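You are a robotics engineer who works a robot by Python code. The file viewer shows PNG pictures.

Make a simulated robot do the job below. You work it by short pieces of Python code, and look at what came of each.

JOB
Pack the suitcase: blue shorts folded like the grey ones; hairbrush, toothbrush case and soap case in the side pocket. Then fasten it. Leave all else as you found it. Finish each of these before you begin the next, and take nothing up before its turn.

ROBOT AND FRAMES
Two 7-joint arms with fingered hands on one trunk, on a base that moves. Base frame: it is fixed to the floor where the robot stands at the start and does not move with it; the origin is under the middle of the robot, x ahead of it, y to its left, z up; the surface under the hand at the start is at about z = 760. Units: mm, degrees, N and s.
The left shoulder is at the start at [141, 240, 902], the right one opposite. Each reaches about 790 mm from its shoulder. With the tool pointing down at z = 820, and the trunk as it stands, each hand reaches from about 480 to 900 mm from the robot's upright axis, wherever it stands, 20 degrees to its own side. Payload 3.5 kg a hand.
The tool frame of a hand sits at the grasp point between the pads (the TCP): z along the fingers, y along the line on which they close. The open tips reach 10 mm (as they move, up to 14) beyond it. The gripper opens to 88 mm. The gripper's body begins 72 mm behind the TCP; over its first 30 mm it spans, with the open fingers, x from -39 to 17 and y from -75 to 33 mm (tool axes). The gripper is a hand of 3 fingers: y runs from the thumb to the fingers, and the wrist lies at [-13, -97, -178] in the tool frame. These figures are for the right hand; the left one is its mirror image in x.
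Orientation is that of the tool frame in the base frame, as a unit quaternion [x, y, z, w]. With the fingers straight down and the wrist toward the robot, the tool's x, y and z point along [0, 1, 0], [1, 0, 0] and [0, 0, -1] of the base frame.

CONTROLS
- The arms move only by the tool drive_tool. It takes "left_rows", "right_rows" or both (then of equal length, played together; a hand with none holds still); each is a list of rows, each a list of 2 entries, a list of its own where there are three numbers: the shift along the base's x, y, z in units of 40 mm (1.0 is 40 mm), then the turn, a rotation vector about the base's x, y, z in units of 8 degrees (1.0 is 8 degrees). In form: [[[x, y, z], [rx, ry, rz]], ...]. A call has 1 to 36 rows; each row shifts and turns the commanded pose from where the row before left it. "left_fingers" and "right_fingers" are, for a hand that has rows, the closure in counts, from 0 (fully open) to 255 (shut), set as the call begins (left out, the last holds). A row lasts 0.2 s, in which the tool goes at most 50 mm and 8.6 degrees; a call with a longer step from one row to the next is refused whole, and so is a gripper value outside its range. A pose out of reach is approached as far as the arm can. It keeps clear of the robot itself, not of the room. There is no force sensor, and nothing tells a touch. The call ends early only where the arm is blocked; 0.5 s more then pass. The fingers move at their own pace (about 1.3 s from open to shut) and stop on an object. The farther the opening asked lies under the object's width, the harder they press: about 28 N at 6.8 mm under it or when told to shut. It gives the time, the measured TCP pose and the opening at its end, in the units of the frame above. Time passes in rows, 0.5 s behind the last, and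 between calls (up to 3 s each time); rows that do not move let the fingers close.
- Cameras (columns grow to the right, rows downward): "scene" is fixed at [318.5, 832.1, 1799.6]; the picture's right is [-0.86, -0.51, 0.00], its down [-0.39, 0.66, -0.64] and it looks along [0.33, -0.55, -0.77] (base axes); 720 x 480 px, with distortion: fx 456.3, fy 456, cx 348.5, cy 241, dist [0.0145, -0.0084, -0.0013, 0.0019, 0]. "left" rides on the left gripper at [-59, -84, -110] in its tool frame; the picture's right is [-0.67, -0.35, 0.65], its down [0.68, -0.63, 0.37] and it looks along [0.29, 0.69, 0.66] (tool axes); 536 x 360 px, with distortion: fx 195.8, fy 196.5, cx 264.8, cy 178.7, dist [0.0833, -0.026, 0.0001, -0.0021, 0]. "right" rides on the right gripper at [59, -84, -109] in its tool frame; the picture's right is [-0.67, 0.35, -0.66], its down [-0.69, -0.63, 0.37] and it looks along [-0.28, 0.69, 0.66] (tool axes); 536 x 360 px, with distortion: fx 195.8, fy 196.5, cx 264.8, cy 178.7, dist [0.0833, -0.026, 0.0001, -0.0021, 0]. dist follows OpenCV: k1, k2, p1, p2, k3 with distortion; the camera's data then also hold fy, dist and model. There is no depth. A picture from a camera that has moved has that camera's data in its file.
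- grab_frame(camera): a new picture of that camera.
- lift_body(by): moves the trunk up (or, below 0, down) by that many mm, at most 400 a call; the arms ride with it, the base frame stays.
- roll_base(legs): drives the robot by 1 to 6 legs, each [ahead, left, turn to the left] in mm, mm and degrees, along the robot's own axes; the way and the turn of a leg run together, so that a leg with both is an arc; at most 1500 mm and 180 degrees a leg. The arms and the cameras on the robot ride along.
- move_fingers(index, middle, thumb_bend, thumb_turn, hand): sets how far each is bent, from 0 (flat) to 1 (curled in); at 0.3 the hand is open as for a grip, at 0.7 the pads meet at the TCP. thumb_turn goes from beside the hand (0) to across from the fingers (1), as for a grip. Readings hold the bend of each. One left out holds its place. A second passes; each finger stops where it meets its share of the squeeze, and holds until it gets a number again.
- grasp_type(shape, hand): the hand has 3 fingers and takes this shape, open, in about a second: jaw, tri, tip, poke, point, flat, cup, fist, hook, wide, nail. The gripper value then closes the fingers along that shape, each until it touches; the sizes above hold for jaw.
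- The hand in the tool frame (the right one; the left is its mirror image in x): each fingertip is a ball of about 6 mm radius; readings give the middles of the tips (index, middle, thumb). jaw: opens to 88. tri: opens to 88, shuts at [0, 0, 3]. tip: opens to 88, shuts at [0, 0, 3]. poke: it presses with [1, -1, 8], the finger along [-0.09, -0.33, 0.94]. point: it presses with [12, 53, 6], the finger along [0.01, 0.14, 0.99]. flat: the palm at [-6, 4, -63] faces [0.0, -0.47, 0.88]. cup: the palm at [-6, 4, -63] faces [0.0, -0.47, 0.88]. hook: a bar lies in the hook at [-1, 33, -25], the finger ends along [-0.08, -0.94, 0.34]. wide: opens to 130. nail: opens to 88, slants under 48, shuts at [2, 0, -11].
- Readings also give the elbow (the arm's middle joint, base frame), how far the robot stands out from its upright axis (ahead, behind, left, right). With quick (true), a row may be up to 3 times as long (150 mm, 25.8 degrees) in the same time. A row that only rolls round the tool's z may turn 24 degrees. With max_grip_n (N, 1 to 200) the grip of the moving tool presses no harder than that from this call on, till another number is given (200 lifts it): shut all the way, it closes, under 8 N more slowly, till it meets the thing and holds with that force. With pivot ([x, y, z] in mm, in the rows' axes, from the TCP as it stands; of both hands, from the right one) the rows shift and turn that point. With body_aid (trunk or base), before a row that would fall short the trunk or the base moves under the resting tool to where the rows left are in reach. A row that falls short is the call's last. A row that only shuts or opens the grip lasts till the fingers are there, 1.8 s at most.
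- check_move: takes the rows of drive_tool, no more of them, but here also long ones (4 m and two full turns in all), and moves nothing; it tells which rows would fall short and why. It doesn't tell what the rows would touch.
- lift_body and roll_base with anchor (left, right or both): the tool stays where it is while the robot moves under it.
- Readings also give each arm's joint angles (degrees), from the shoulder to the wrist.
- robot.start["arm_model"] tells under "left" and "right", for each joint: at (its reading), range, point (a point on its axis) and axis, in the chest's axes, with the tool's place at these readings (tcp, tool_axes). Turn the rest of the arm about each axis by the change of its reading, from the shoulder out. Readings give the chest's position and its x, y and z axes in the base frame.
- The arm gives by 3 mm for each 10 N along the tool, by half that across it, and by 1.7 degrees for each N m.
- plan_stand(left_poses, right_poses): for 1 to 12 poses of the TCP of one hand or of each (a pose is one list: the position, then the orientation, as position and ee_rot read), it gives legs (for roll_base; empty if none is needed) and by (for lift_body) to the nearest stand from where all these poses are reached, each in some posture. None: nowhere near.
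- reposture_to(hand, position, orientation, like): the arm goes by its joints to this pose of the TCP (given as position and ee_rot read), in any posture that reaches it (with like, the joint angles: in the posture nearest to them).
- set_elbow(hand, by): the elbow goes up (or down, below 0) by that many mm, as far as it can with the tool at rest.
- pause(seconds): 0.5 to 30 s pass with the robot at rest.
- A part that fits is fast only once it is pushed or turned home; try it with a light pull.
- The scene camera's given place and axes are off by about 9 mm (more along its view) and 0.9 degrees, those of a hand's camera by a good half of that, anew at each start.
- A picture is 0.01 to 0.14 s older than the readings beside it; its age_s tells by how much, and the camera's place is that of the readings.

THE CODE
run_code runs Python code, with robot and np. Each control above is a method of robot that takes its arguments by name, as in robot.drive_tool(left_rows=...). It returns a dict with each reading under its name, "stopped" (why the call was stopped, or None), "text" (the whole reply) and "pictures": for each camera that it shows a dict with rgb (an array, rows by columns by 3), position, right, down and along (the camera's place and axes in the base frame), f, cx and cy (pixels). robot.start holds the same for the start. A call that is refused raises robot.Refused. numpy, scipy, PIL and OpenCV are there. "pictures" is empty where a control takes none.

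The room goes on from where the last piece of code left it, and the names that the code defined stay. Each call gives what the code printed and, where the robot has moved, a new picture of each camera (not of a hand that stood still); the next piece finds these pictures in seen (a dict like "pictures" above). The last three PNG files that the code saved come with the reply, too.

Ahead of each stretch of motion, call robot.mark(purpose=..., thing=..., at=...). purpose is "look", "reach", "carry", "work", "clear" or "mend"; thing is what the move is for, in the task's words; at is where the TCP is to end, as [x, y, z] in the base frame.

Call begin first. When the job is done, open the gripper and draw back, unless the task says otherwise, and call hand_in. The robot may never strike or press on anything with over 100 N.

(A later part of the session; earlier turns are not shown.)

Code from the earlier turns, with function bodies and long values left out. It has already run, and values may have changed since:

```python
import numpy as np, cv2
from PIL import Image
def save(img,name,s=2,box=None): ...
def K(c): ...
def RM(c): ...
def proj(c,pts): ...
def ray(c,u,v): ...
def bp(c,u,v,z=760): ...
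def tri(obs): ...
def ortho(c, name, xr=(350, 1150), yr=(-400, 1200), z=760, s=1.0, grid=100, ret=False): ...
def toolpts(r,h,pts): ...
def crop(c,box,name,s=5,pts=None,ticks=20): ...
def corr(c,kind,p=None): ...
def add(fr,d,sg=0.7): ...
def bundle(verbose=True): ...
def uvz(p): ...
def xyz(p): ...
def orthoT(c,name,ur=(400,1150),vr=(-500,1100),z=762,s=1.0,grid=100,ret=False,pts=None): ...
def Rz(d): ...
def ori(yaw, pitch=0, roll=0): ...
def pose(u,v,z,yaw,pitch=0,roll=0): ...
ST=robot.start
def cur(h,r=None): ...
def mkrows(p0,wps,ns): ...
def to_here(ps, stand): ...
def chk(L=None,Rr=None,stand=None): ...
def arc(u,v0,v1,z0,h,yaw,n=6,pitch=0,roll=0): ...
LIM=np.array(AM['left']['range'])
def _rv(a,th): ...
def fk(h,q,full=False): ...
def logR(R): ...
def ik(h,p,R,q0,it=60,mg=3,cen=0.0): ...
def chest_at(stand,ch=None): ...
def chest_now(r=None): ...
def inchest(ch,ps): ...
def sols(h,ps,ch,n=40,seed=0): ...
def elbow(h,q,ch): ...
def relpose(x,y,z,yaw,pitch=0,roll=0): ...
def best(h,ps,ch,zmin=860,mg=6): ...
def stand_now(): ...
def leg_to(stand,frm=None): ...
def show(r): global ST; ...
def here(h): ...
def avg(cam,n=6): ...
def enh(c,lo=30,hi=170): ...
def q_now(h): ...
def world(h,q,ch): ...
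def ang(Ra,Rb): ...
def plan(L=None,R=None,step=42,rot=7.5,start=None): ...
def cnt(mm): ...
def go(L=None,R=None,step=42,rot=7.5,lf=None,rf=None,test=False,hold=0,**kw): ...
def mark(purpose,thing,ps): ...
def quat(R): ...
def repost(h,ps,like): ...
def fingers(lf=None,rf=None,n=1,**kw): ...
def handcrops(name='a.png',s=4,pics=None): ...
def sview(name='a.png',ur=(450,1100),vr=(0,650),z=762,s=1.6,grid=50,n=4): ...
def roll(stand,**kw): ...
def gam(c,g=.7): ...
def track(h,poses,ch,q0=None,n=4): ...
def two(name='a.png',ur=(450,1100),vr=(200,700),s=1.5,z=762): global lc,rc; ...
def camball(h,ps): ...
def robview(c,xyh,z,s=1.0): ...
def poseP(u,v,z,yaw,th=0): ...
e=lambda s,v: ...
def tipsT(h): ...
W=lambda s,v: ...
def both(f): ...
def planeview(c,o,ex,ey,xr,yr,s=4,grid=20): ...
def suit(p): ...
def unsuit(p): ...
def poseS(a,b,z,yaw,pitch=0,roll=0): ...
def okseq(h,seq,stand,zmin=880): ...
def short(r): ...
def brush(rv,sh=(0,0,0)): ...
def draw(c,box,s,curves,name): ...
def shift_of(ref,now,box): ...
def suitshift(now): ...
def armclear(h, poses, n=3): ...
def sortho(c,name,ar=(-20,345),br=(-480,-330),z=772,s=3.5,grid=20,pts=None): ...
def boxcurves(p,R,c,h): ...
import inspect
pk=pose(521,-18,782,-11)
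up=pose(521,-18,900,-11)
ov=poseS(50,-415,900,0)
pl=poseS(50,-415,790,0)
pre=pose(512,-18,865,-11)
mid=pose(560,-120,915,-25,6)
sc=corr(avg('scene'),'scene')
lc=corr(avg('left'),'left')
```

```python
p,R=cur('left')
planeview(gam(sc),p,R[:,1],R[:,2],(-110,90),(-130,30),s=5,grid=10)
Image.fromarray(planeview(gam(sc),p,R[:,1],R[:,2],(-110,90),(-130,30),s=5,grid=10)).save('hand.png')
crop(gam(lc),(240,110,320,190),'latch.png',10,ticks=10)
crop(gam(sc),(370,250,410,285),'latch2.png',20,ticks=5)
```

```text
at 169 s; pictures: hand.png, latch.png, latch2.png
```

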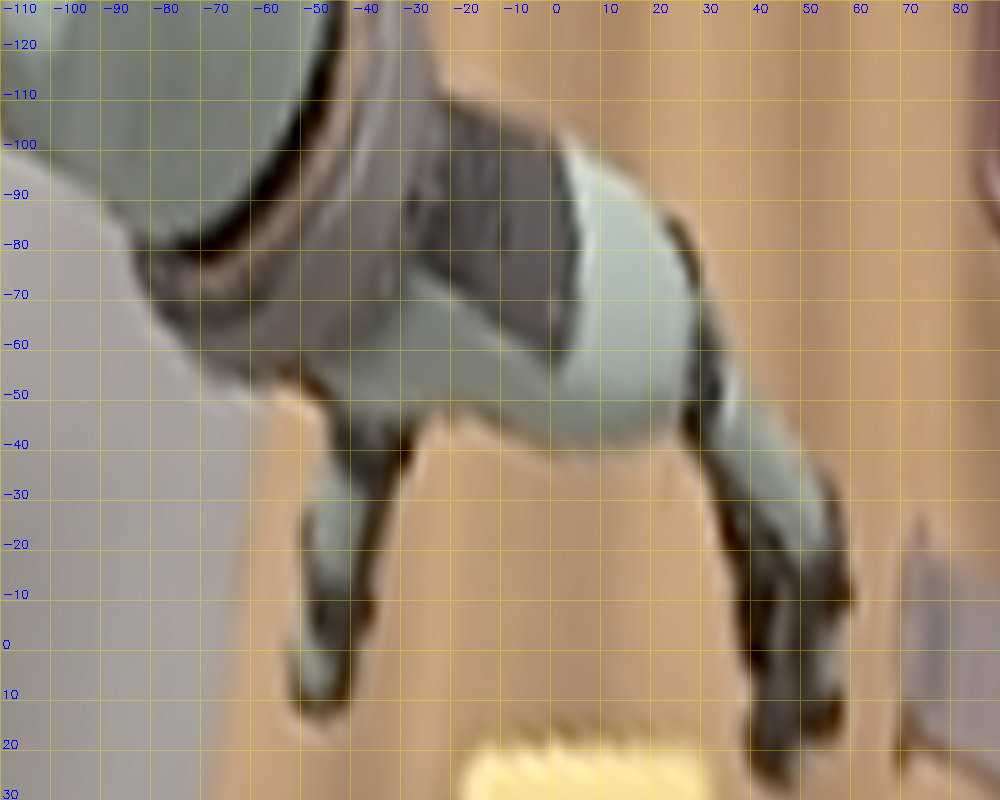

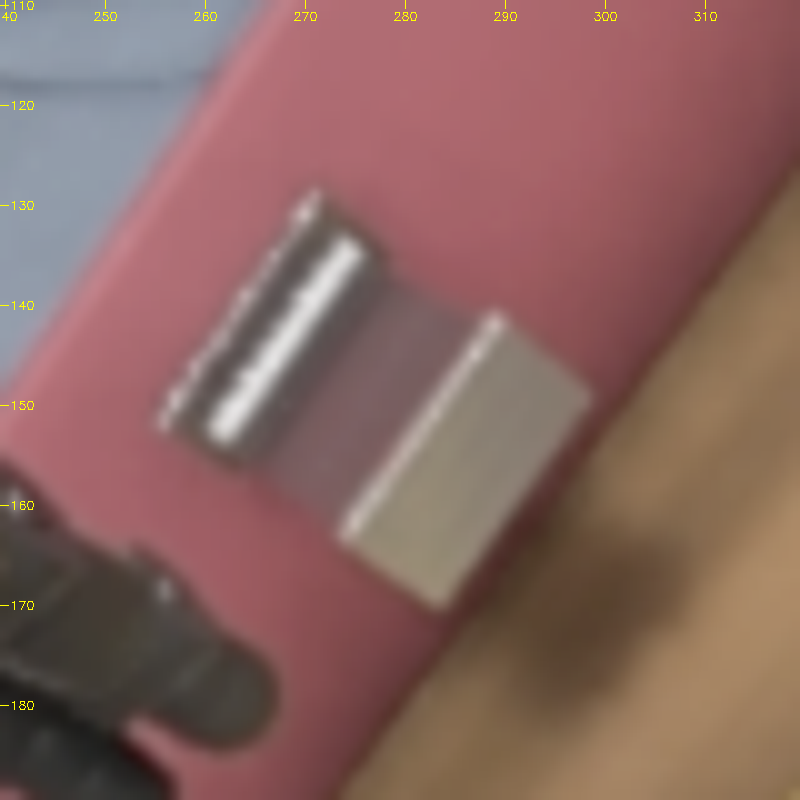

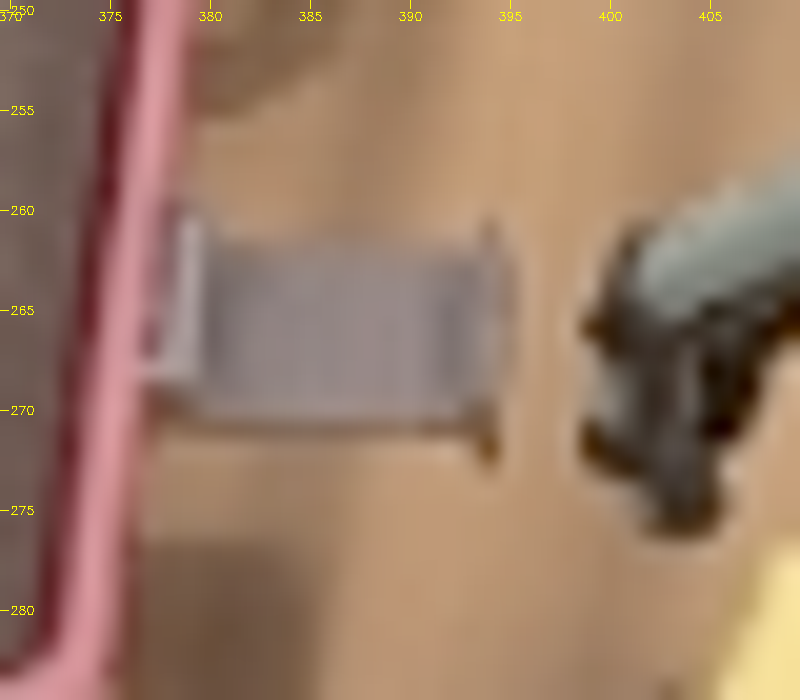

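```python
yaw=-11.7
c0=np.array([522.5,-22.]); ex=np.array([-np.sin(np.radians(yaw)),np.cos(np.radians(yaw))])
g=c0-8*ex
a1=pose(g[0]-2,g[1],830,yaw); pk=pose(g[0]+1,g[1],785,yaw)
mark('reach','soap case',pk)
go(L=[a1,pk],step=[30,18],lf=cnt(66))
sc=corr(avg('scene'),'scene'); lc=corr(avg('left'),'left')
Image.fromarray(gam(lc)['rgb']).resize((1072,720),Image.BICUBIC).save('lc.png')
crop(gam(sc),(370,250,460,320),'latch2.png',10,ticks=10)
print(tipsT('left'))
```

```text
stopped: None t 170.0 stand [ -22.2 -341.2   -0.8]
left uvz [520.9 -32.1 784.7] open 64.3 q [ 134.2  112.1 -105.7  130.2   93.9  -60.6   58.1] elbow [198.6 177.3 997.9]
right uvz [ 510.2 -710.9  955.3] open 40.7 q [112.4 117.5 -54.9 118.3 121.2 -82.7  56. ] elbow [ 154.5 -861.  1016.2]
left err uvz [-0.9 -2.3 -0.3] deg 0.3 tips [ -5.   37.9   3.2   8.4  38.4   3.9   0.1 -38.5   1.8]
[[557.1 -44.5 781.6]
 [560.2 -31.5 780.8]
 [483.2 -24.4 782.8]]
at 170 s; pictures: scene, left, lc.png, latch2.png
```

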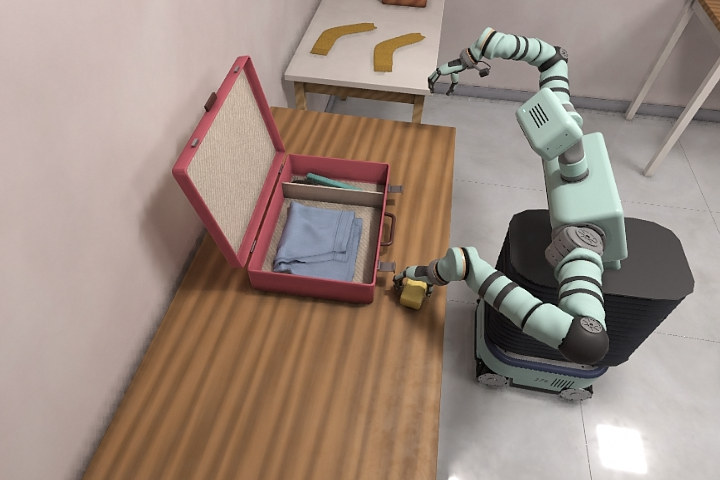

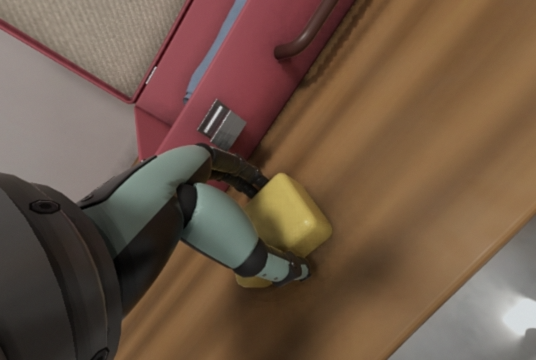

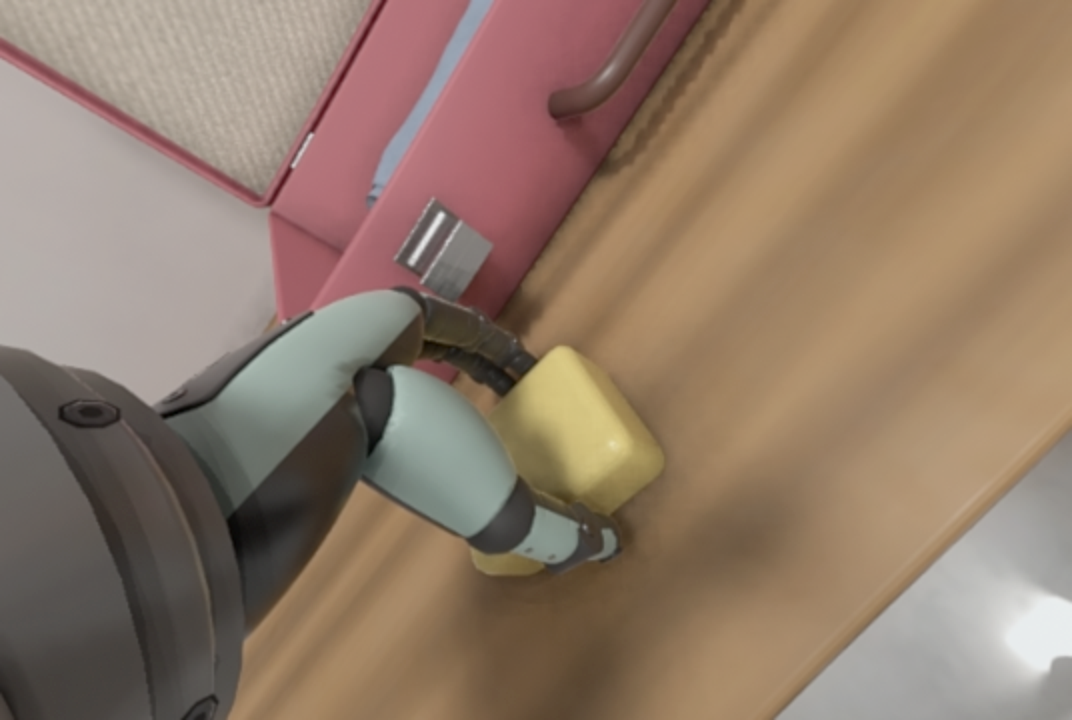

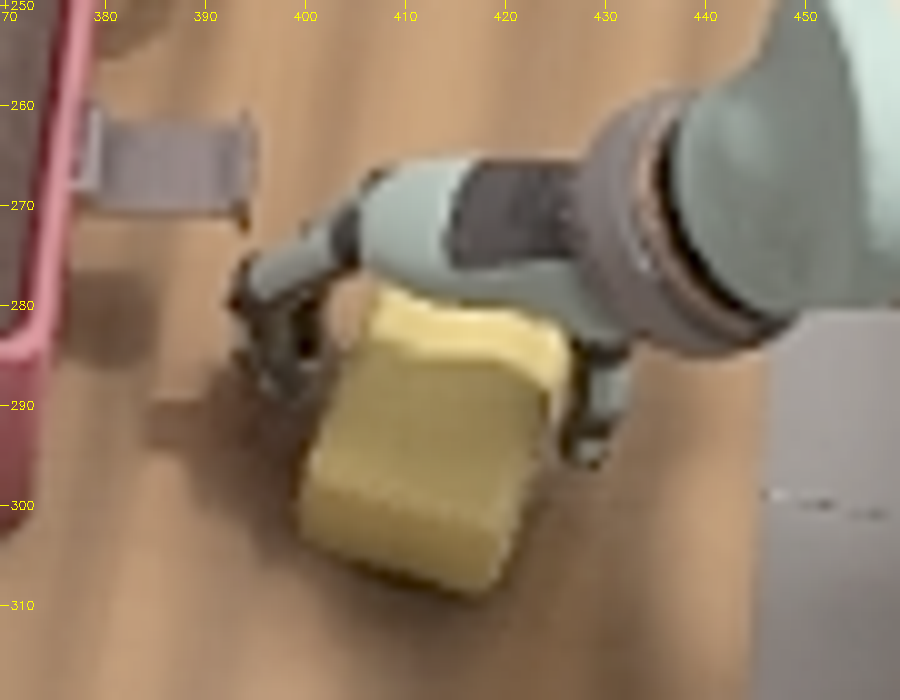

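```python
LC_PRE=lc
mark('reach','soap case',pk)
fingers(lf=cnt(40),n=2,max_grip_n=18)
lc=corr(avg('left'),'left')
Image.fromarray(gam(lc)['rgb']).resize((1072,720),Image.BICUBIC).save('lc0.png')
print(ST['left_opening'])
```

```text
stopped: None t 171.2 stand [ -22.2 -341.2   -0.8]
left uvz [521.4 -32.2 784.8] open 46.6 q [ 134.2  112.  -105.6  130.1   93.9  -60.6   58.1] elbow [ 200.8  175.4 1002.5]
right uvz [ 510.3 -710.9  955.3] open 40.7 q [112.4 117.5 -54.9 118.3 121.2 -82.7  56. ] elbow [ 154.5 -861.  1016.2]
left tips [ -5.3  31.2   3.6   9.4  31.4   3.2  -0.4 -30.9   2.1] bend [0.48, 0.47, 0.51, 1.0]
right tips [  5.   26.6   2.4  -8.5  25.7   3.7  -0.6 -26.7   3.7] bend [0.52, 0.52, 0.52, 1.0]
46.6
at 171 s; pictures: scene, left, lc0.png
```

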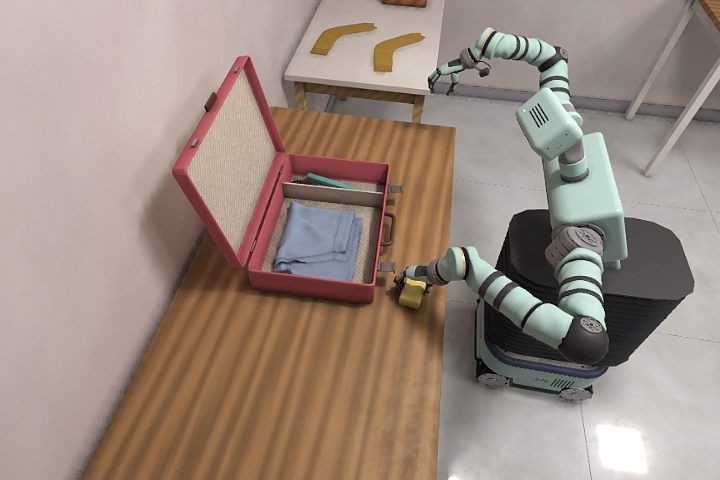

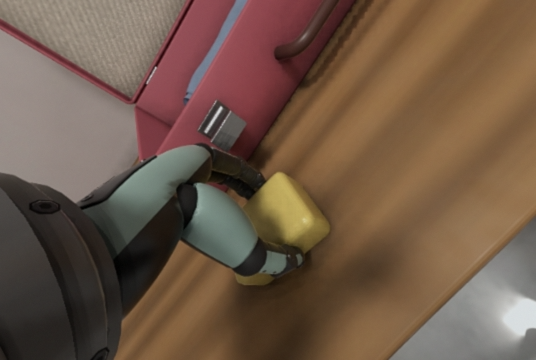

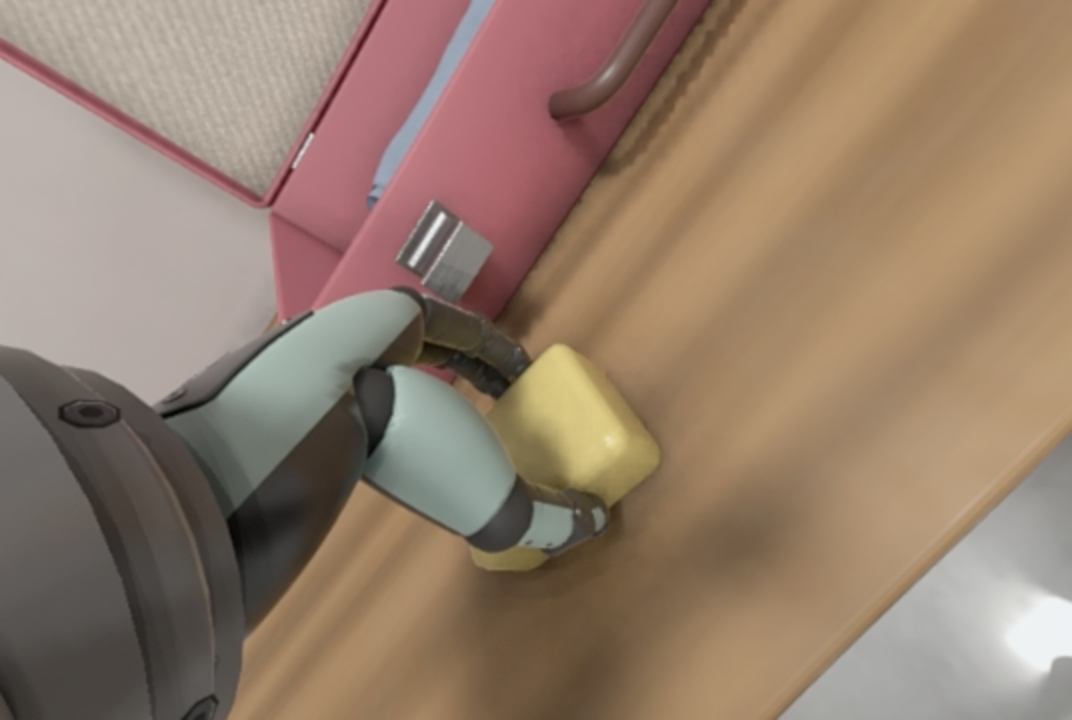

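```python
w1=pose(g[0]-3,g[1],850,yaw); w2=pose(g[0]+10,g[1]-40,895,yaw+1); w3=poseS(30,-370,900,-2); w4=poseS(52,-424,884,0)
armclear('left',[w1,w2,w3,w4])
mark('carry','soap case',poseS(50,-426,792,0))
go(L=[w1,w2,w3,w4],step=[25,35,42,25])
sc=corr(avg('scene'),'scene'); lc=corr(avg('left'),'left')
Image.fromarray(gam(lc)['rgb']).resize((1072,720),Image.BICUBIC).save('lc.png')
print(unsuit(cur('left')[0]),unsuit(lc['position']))
sortho(gam(lc),'so.png',ar=(-60,160),br=(-490,-330),z=851,s=5,grid=10)
p,R=cur('left')
Image.fromarray(planeview(gam(lc),p+R[:,2]*(-3),R[:,1],-R[:,0],(-60,60),(-70,60),s=6,grid=10)).save('hand.png')
```

```text
left arm axis to suitcase 215, to table 223 (radius ~55) end q [142.4  28.5 -96.6  59.4 112.7 -85.   90.6] elbow [ 421.7 -158.2 1052.1]
stopped: None t 174.9 stand [ -22.2 -341.2   -0.8]
left uvz [ 688.3 -398.5  884.9] open 46.5 q [143.8  29.5 -97.9  61.7 113.4 -84.4  91.5] elbow [ 419.4 -153.9 1059.2]
right uvz [ 510.2 -711.4  955.2] open 40.7 q [112.4 117.6 -54.9 118.6 121.1 -82.7  56.2] elbow [ 154.4 -865.2 1017.1]
left err uvz [-2.4 -0.6  0.9] deg 0.2 tips [ -5.6  29.8   2.6   9.4  31.4   3.2  -0.4 -30.9   2.1]
[  49.6 -424.6  884.9] [ -30.7 -483.9 1002.1]
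at 175 s; pictures: scene, left, lc.png, so.png, hand.png
```

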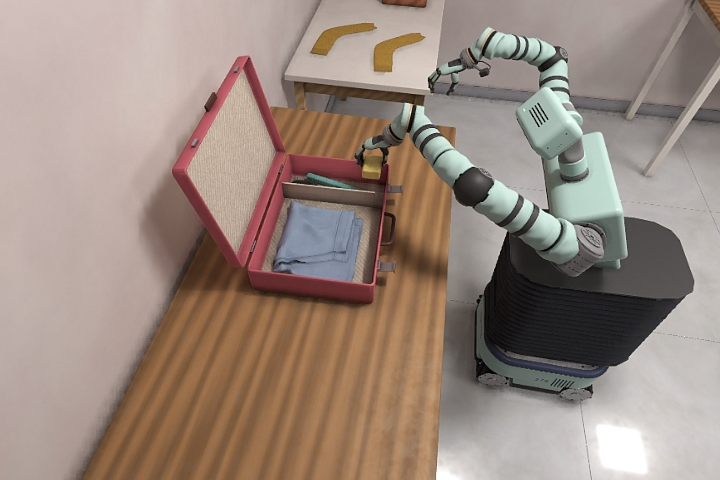

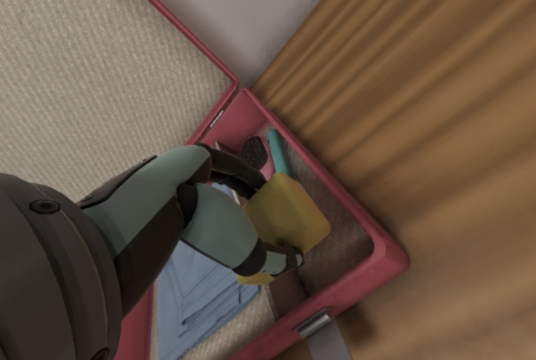

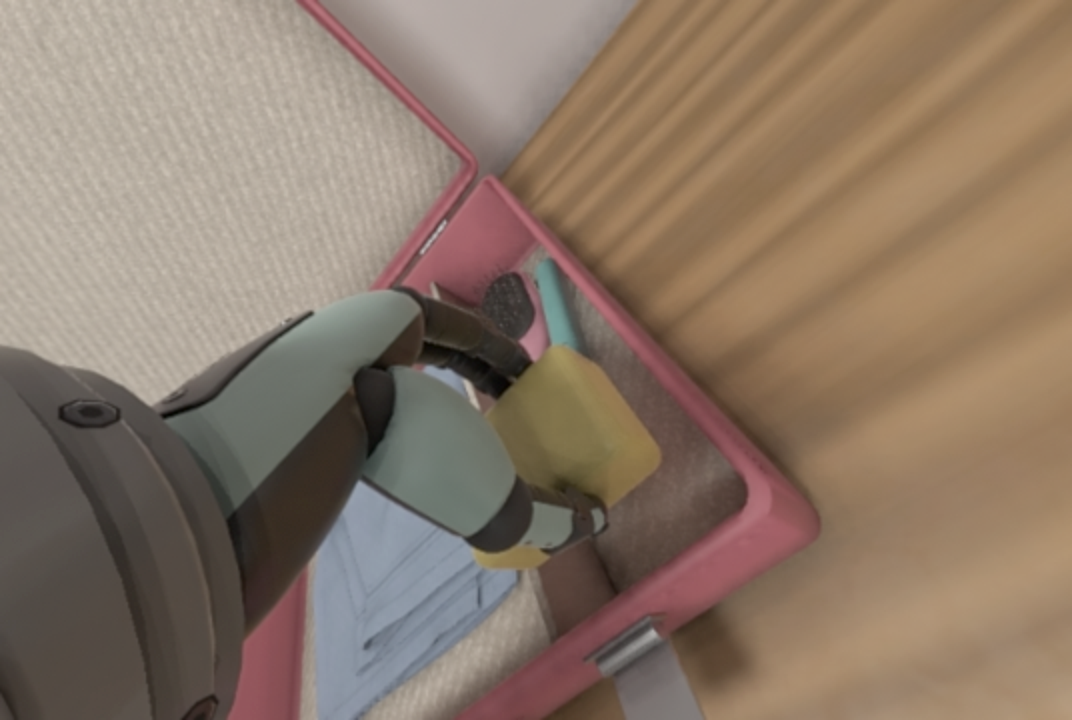

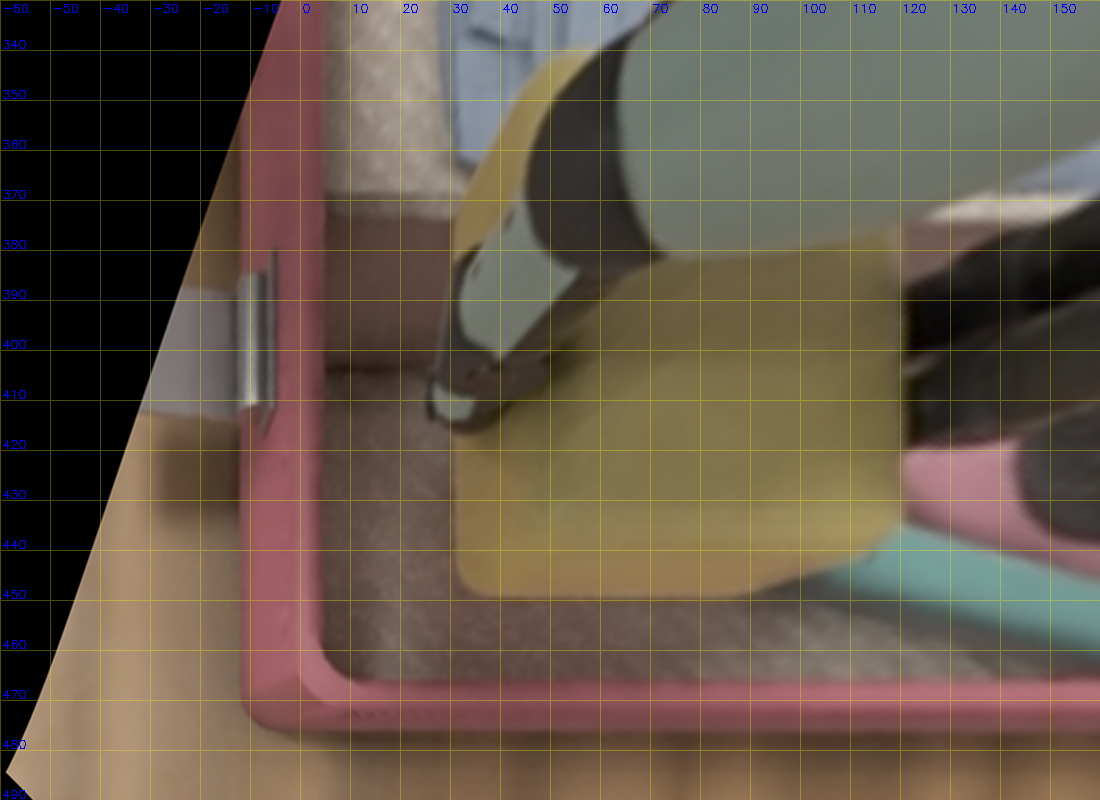

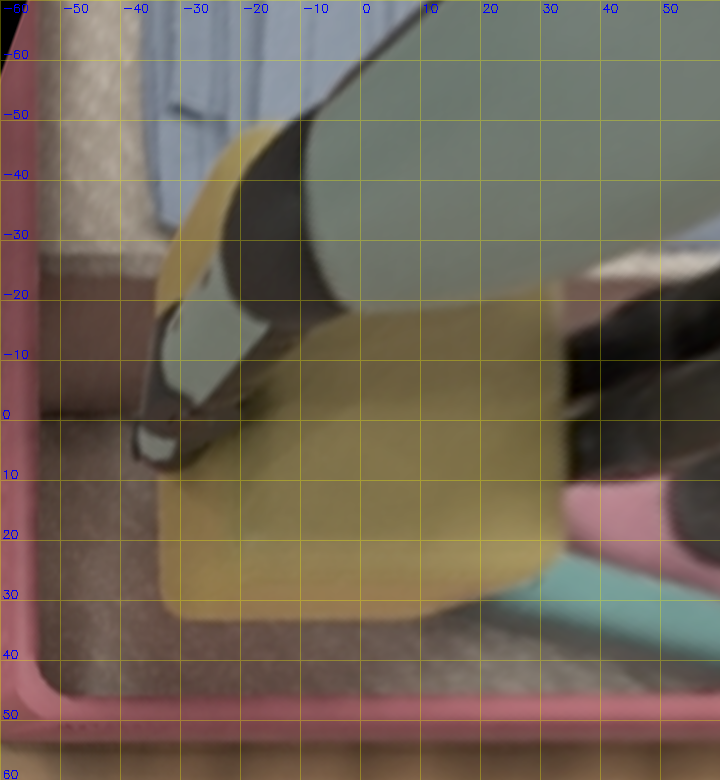

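```python
d1=poseS(54,-432,840,0,-4); d2=poseS(50.5,-433,812,0,-5); d3=poseS(49.5,-433,793,0,-5)
armclear('left',[d1,d2,d3])
mark('carry','soap case',d3)
go(L=[d1,d2,d3],step=[22,14,8])
sc=corr(avg('scene'),'scene'); lc=corr(avg('left'),'left')
Image.fromarray(gam(lc)['rgb']).resize((1072,720),Image.BICUBIC).save('lc.png')
crop(gam(sc),(300,130,420,220),'sc2.png',8)
print(unsuit(cur('left')[0]), unsuit(toolpts(ST,'left',ST['left_fingertips'])))
```

```text
left arm axis to suitcase 130, to table 217 (radius ~55) end q [135.4  25.2 -99.7  59.3 110.4 -78.8  91.2] elbow [ 436.2 -168.2 1010.9]
stopped: None t 177.1 stand [ -22.2 -341.2   -0.8]
left uvz [ 688.5 -408.6  798.2] open 46.6 q [ 136.8   25.5 -100.6   60.5  110.4  -78.6   92.3] elbow [ 430.4 -165.5 1018.9]
right uvz [ 509.3 -712.5  955.1] open 40.7 q [112.4 117.4 -54.9 118.4 121.  -82.7  56.1] elbow [ 152.9 -865.7 1013. ]
left err uvz [ 0.  -1.6  5.2] deg 0.9 tips [ -5.6  29.8   2.6   9.6  30.3   1.3   0.1 -32.2   2.2]
[  49.5 -434.6  798.2] [[  79.  -440.2  793.5]
 [  79.6 -425.   794.8]
 [  17.2 -434.5  798.3]]
at 177 s; pictures: scene, left, lc.png, sc2.png
```

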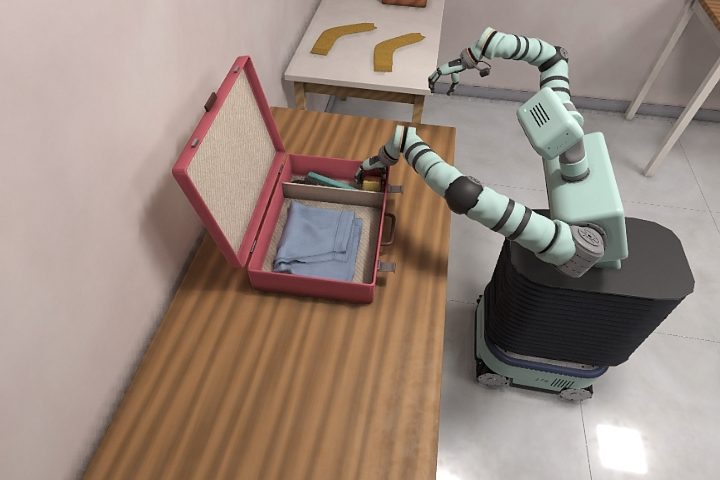

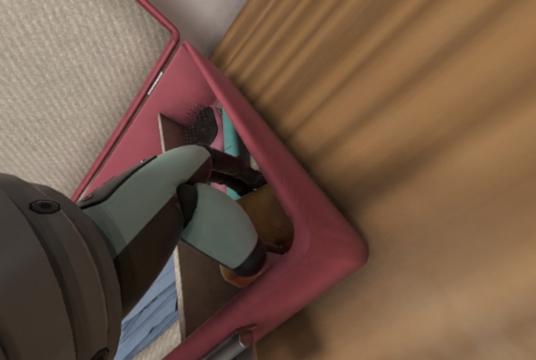

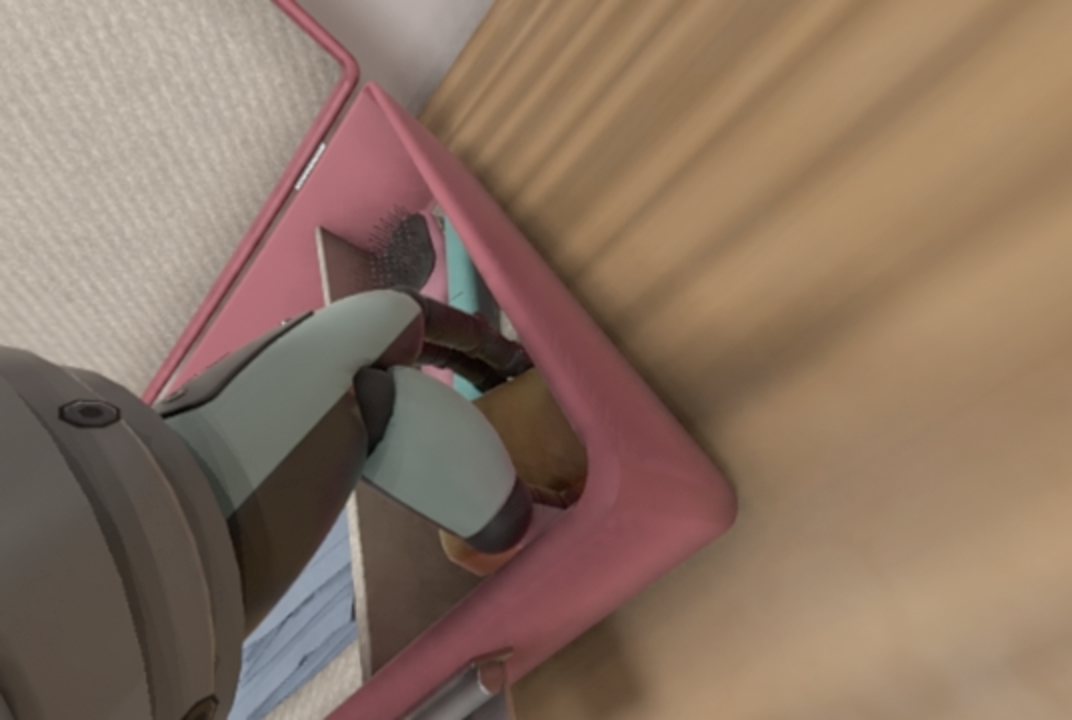

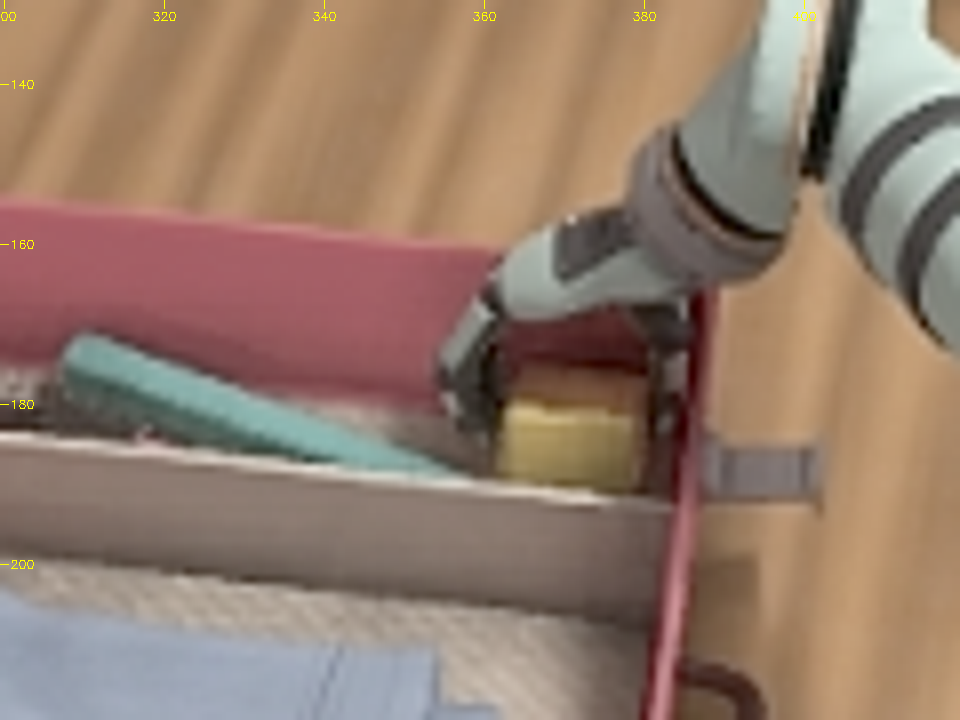

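```python
e1=poseS(48,-432,804,0,-8); e2=poseS(44,-431,802,0,-12); e3=poseS(44,-431,795,0,-12)
mark('mend','soap case',e3)
go(L=[e1,e2,e3],step=[8,6,5])
sc=corr(avg('scene'),'scene'); lc=corr(avg('left'),'left')
Image.fromarray(gam(lc,.55)['rgb']).resize((1072,720),Image.BICUBIC).save('lc.png')
crop(gam(sc),(300,130,420,220),'sc2.png',8)
print(unsuit(cur('left')[0]), unsuit(toolpts(ST,'left',ST['left_fingertips'])))
```

```text
stopped: None t 178.5 stand [ -22.2 -341.2   -0.8]
left uvz [ 681.5 -406.8  796.6] open 45.7 q [135.1  23.9 -97.3  53.8 119.  -84.8  86.9] elbow [ 431.7 -173.5 1007.9]
right uvz [ 511.2 -711.4  956.8] open 40.7 q [112.5 117.6 -54.8 118.5 121.2 -82.9  56.1] elbow [ 150.5 -863.4 1015.3]
left err uvz [-1.4 -1.7  1.6] deg 0.4 tips [ -5.6  29.8   2.6   9.6  31.3   2.7   0.9 -32.1   2. ]
[  42.5 -432.6  796.6] [[  71.2 -438.1  788. ]
 [  72.6 -422.9  787.6]
 [  10.7 -431.8  801.1]]
at 178 s; pictures: scene, left, lc.png, sc2.png
```

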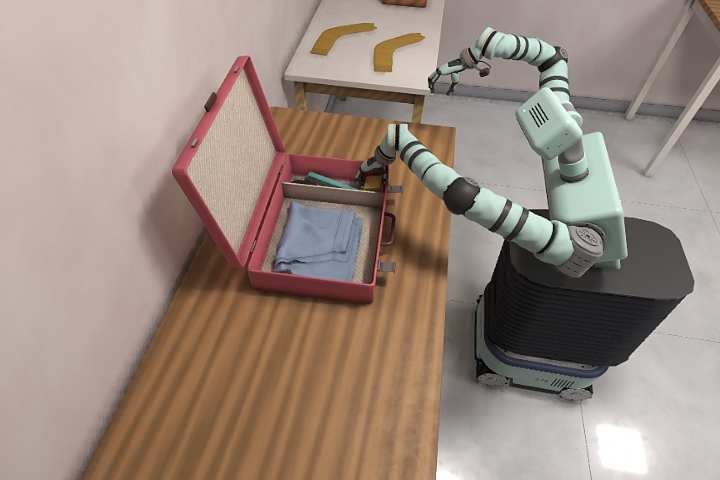

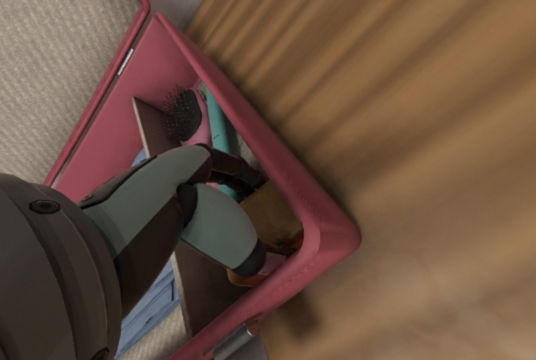

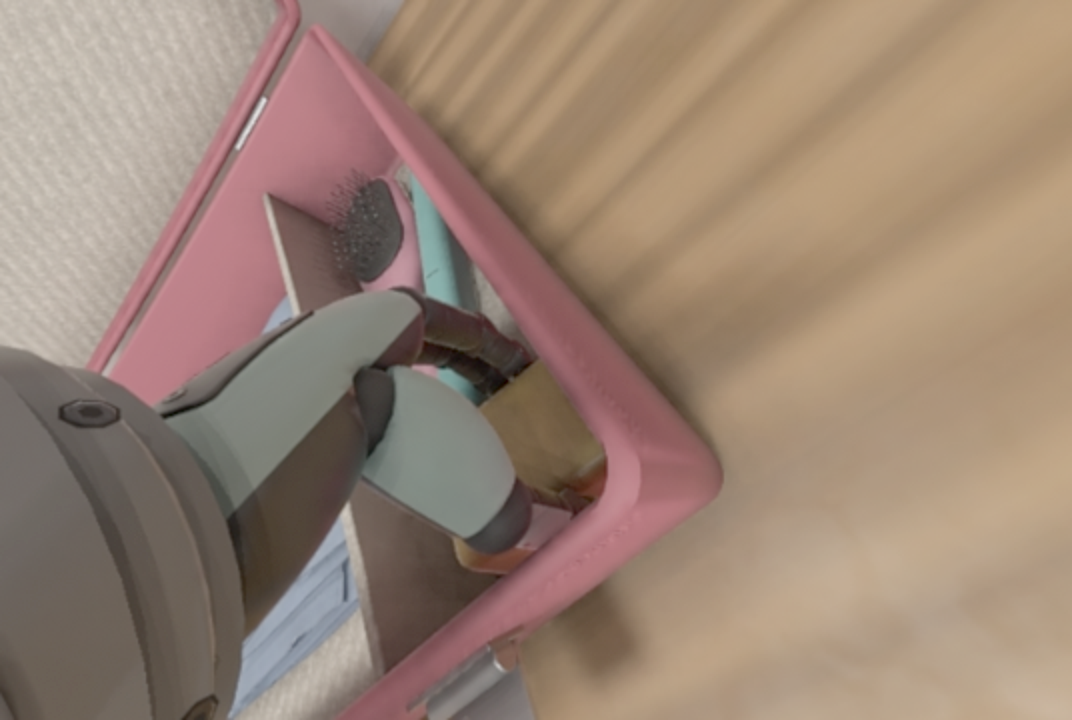

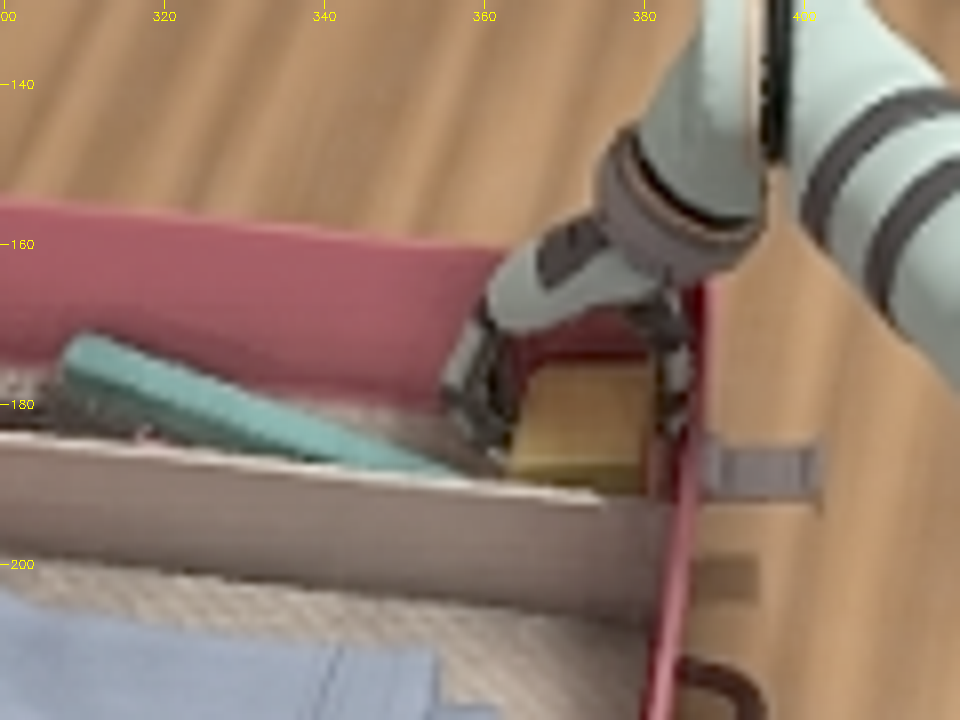

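```python
f0=poseS(46.5,-431,796,0,-12); f1=poseS(50,-430,820,0,-10); f2=poseS(56,-426,865,0,-3); f3=poseS(60,-400,930,0,10)
mark('clear','soap case',f3)
go(L=[f0],step=2,lf=cnt(57),hold=1)
go(L=[f1,f2,f3],step=[12,25,40])
sc=corr(avg('scene'),'scene'); lc=corr(avg('left'),'left')
Image.fromarray(gam(lc,.6)['rgb']).resize((1072,720),Image.BICUBIC).save('lc.png')
crop(gam(sc),(270,130,420,220),'sc2.png',7)
crop(gam(sc),(165,45,265,185),'lid.png',7,ticks=10)
suitshift(avg('scene'))
```

```text
stopped: None t 180.1 stand [ -22.2 -341.2   -0.8]
left uvz [ 685.4 -405.4  795. ] open 58.2 q [134.9  23.5 -97.1  52.5 119.2 -85.1  86.1] elbow [ 435.6 -176.1 1006.1]
right uvz [ 511.6 -711.7  956.5] open 40.7 q [112.5 117.6 -54.8 118.5 121.2 -82.9  56.2] elbow [ 150.5 -863.4 1015.3]
left err uvz [ 0.  -0.3 -1. ] deg 0.3 tips [ -4.8  33.8   2.3   9.7  35.2   4.4   0.9 -37.4   2.7]
stopped: None t 181.9 stand [ -22.2 -341.2   -0.8]
left uvz [ 696.3 -372.3  929. ] open 57.1 q [ 148.7   36.1 -100.4   71.1  105.3  -81.    96.1] elbow [ 405.6 -122.3 1088.5]
right uvz [ 511.5 -711.8  956.3] open 40.7 q [112.4 117.6 -54.9 118.5 121.1 -82.6  56. ] elbow [ 154.8 -863.2 1017.7]
left err uvz [-1.6  1.4 -1. ] deg 0.1 tips [ -4.8  33.8   2.3   9.7  35.2   4.4   0.4 -35.9   1.7]
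FL (1.75, 0.25, 0.96) [-4.4 -0.1  0. ]
BL (1.375, 1.0, 0.98) [-4.5  2.4  0. ]
FRt (0.5, 0.0, 0.77) [-1.5 -0.3 -0. ]
BR (0.25, 0.25, 0.96) [-1.1  1.   0. ]
at 182 s; pictures: scene, left, lc.png, sc2.png, lid.png
```

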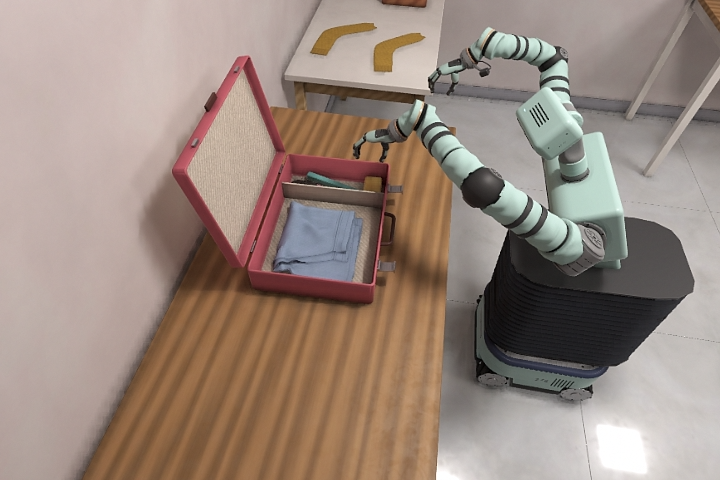

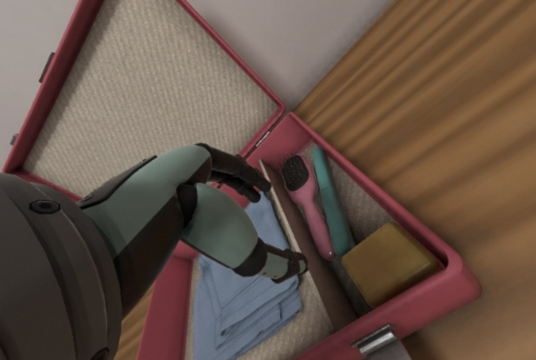

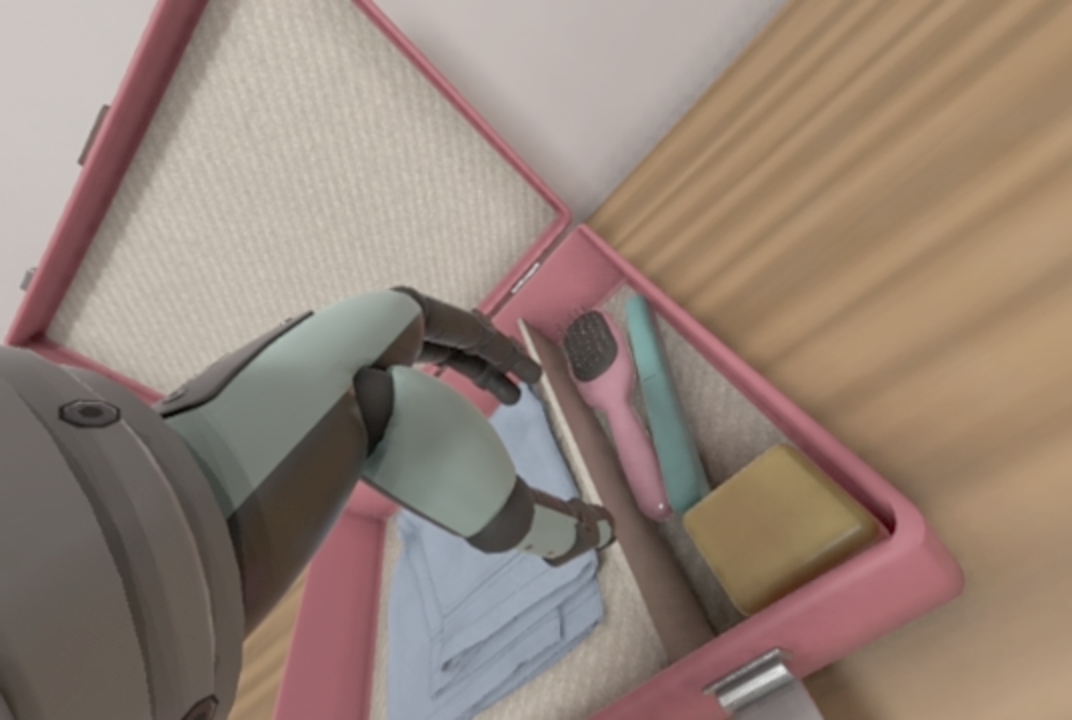

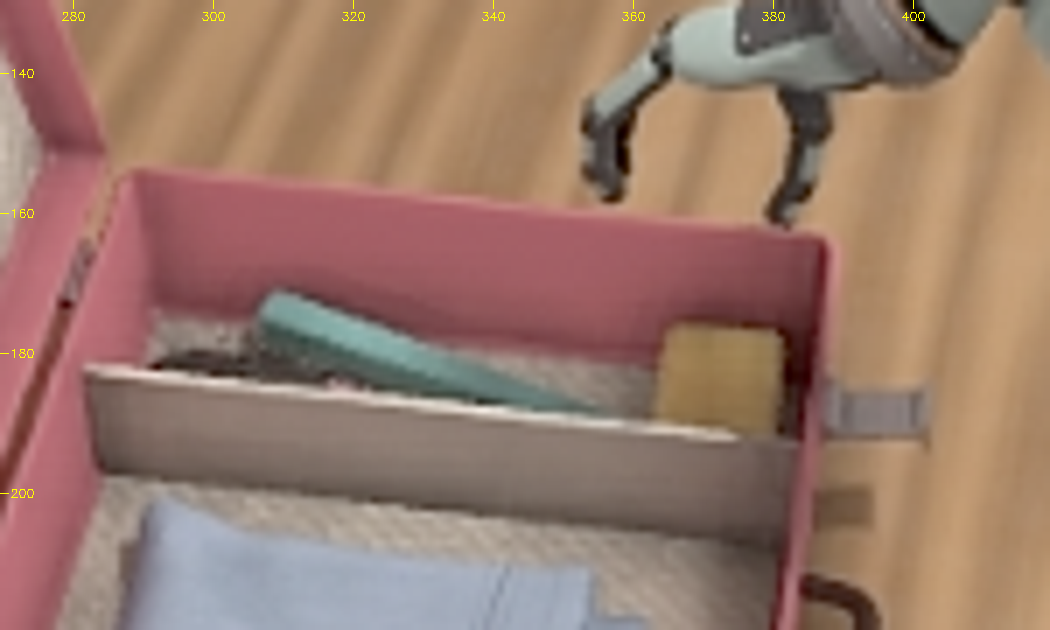

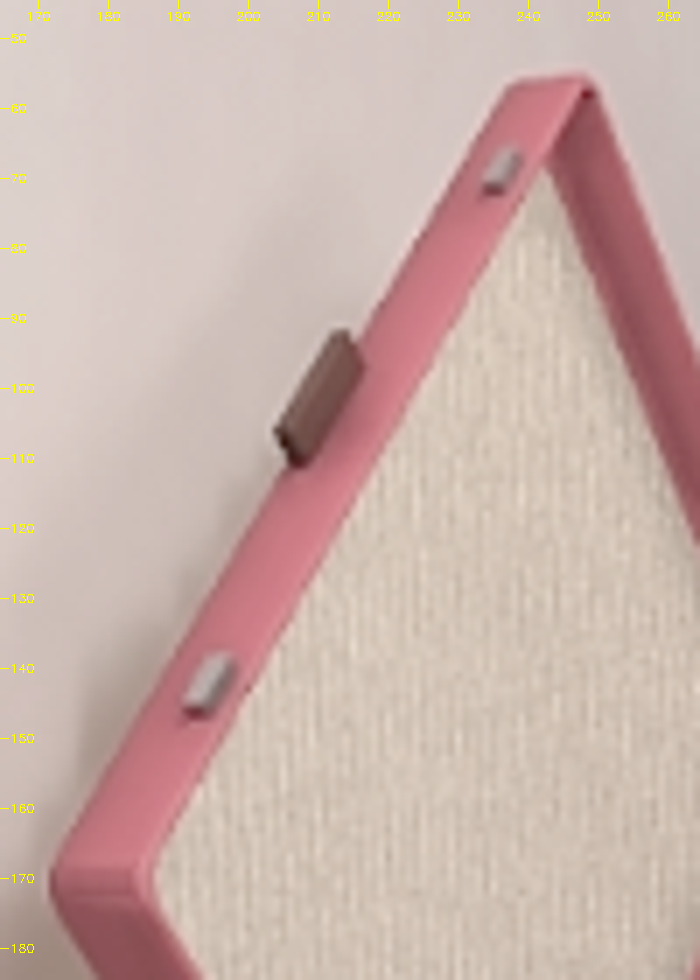

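```python
SC_OPEN=sc; LC_OPEN=lc
crop(gam(lc),(0,35,80,185),'tabl.png',7,ticks=10)
crop(gam(sc),(195,85,230,120),'tabs.png',24,ticks=5)
sortho(gam(sc),'shorts.png',ar=(-20,345),br=(-480,20),z=790,s=2,grid=50)
```

```text
at 182 s; pictures: tabl.png, tabs.png, shorts.png
```

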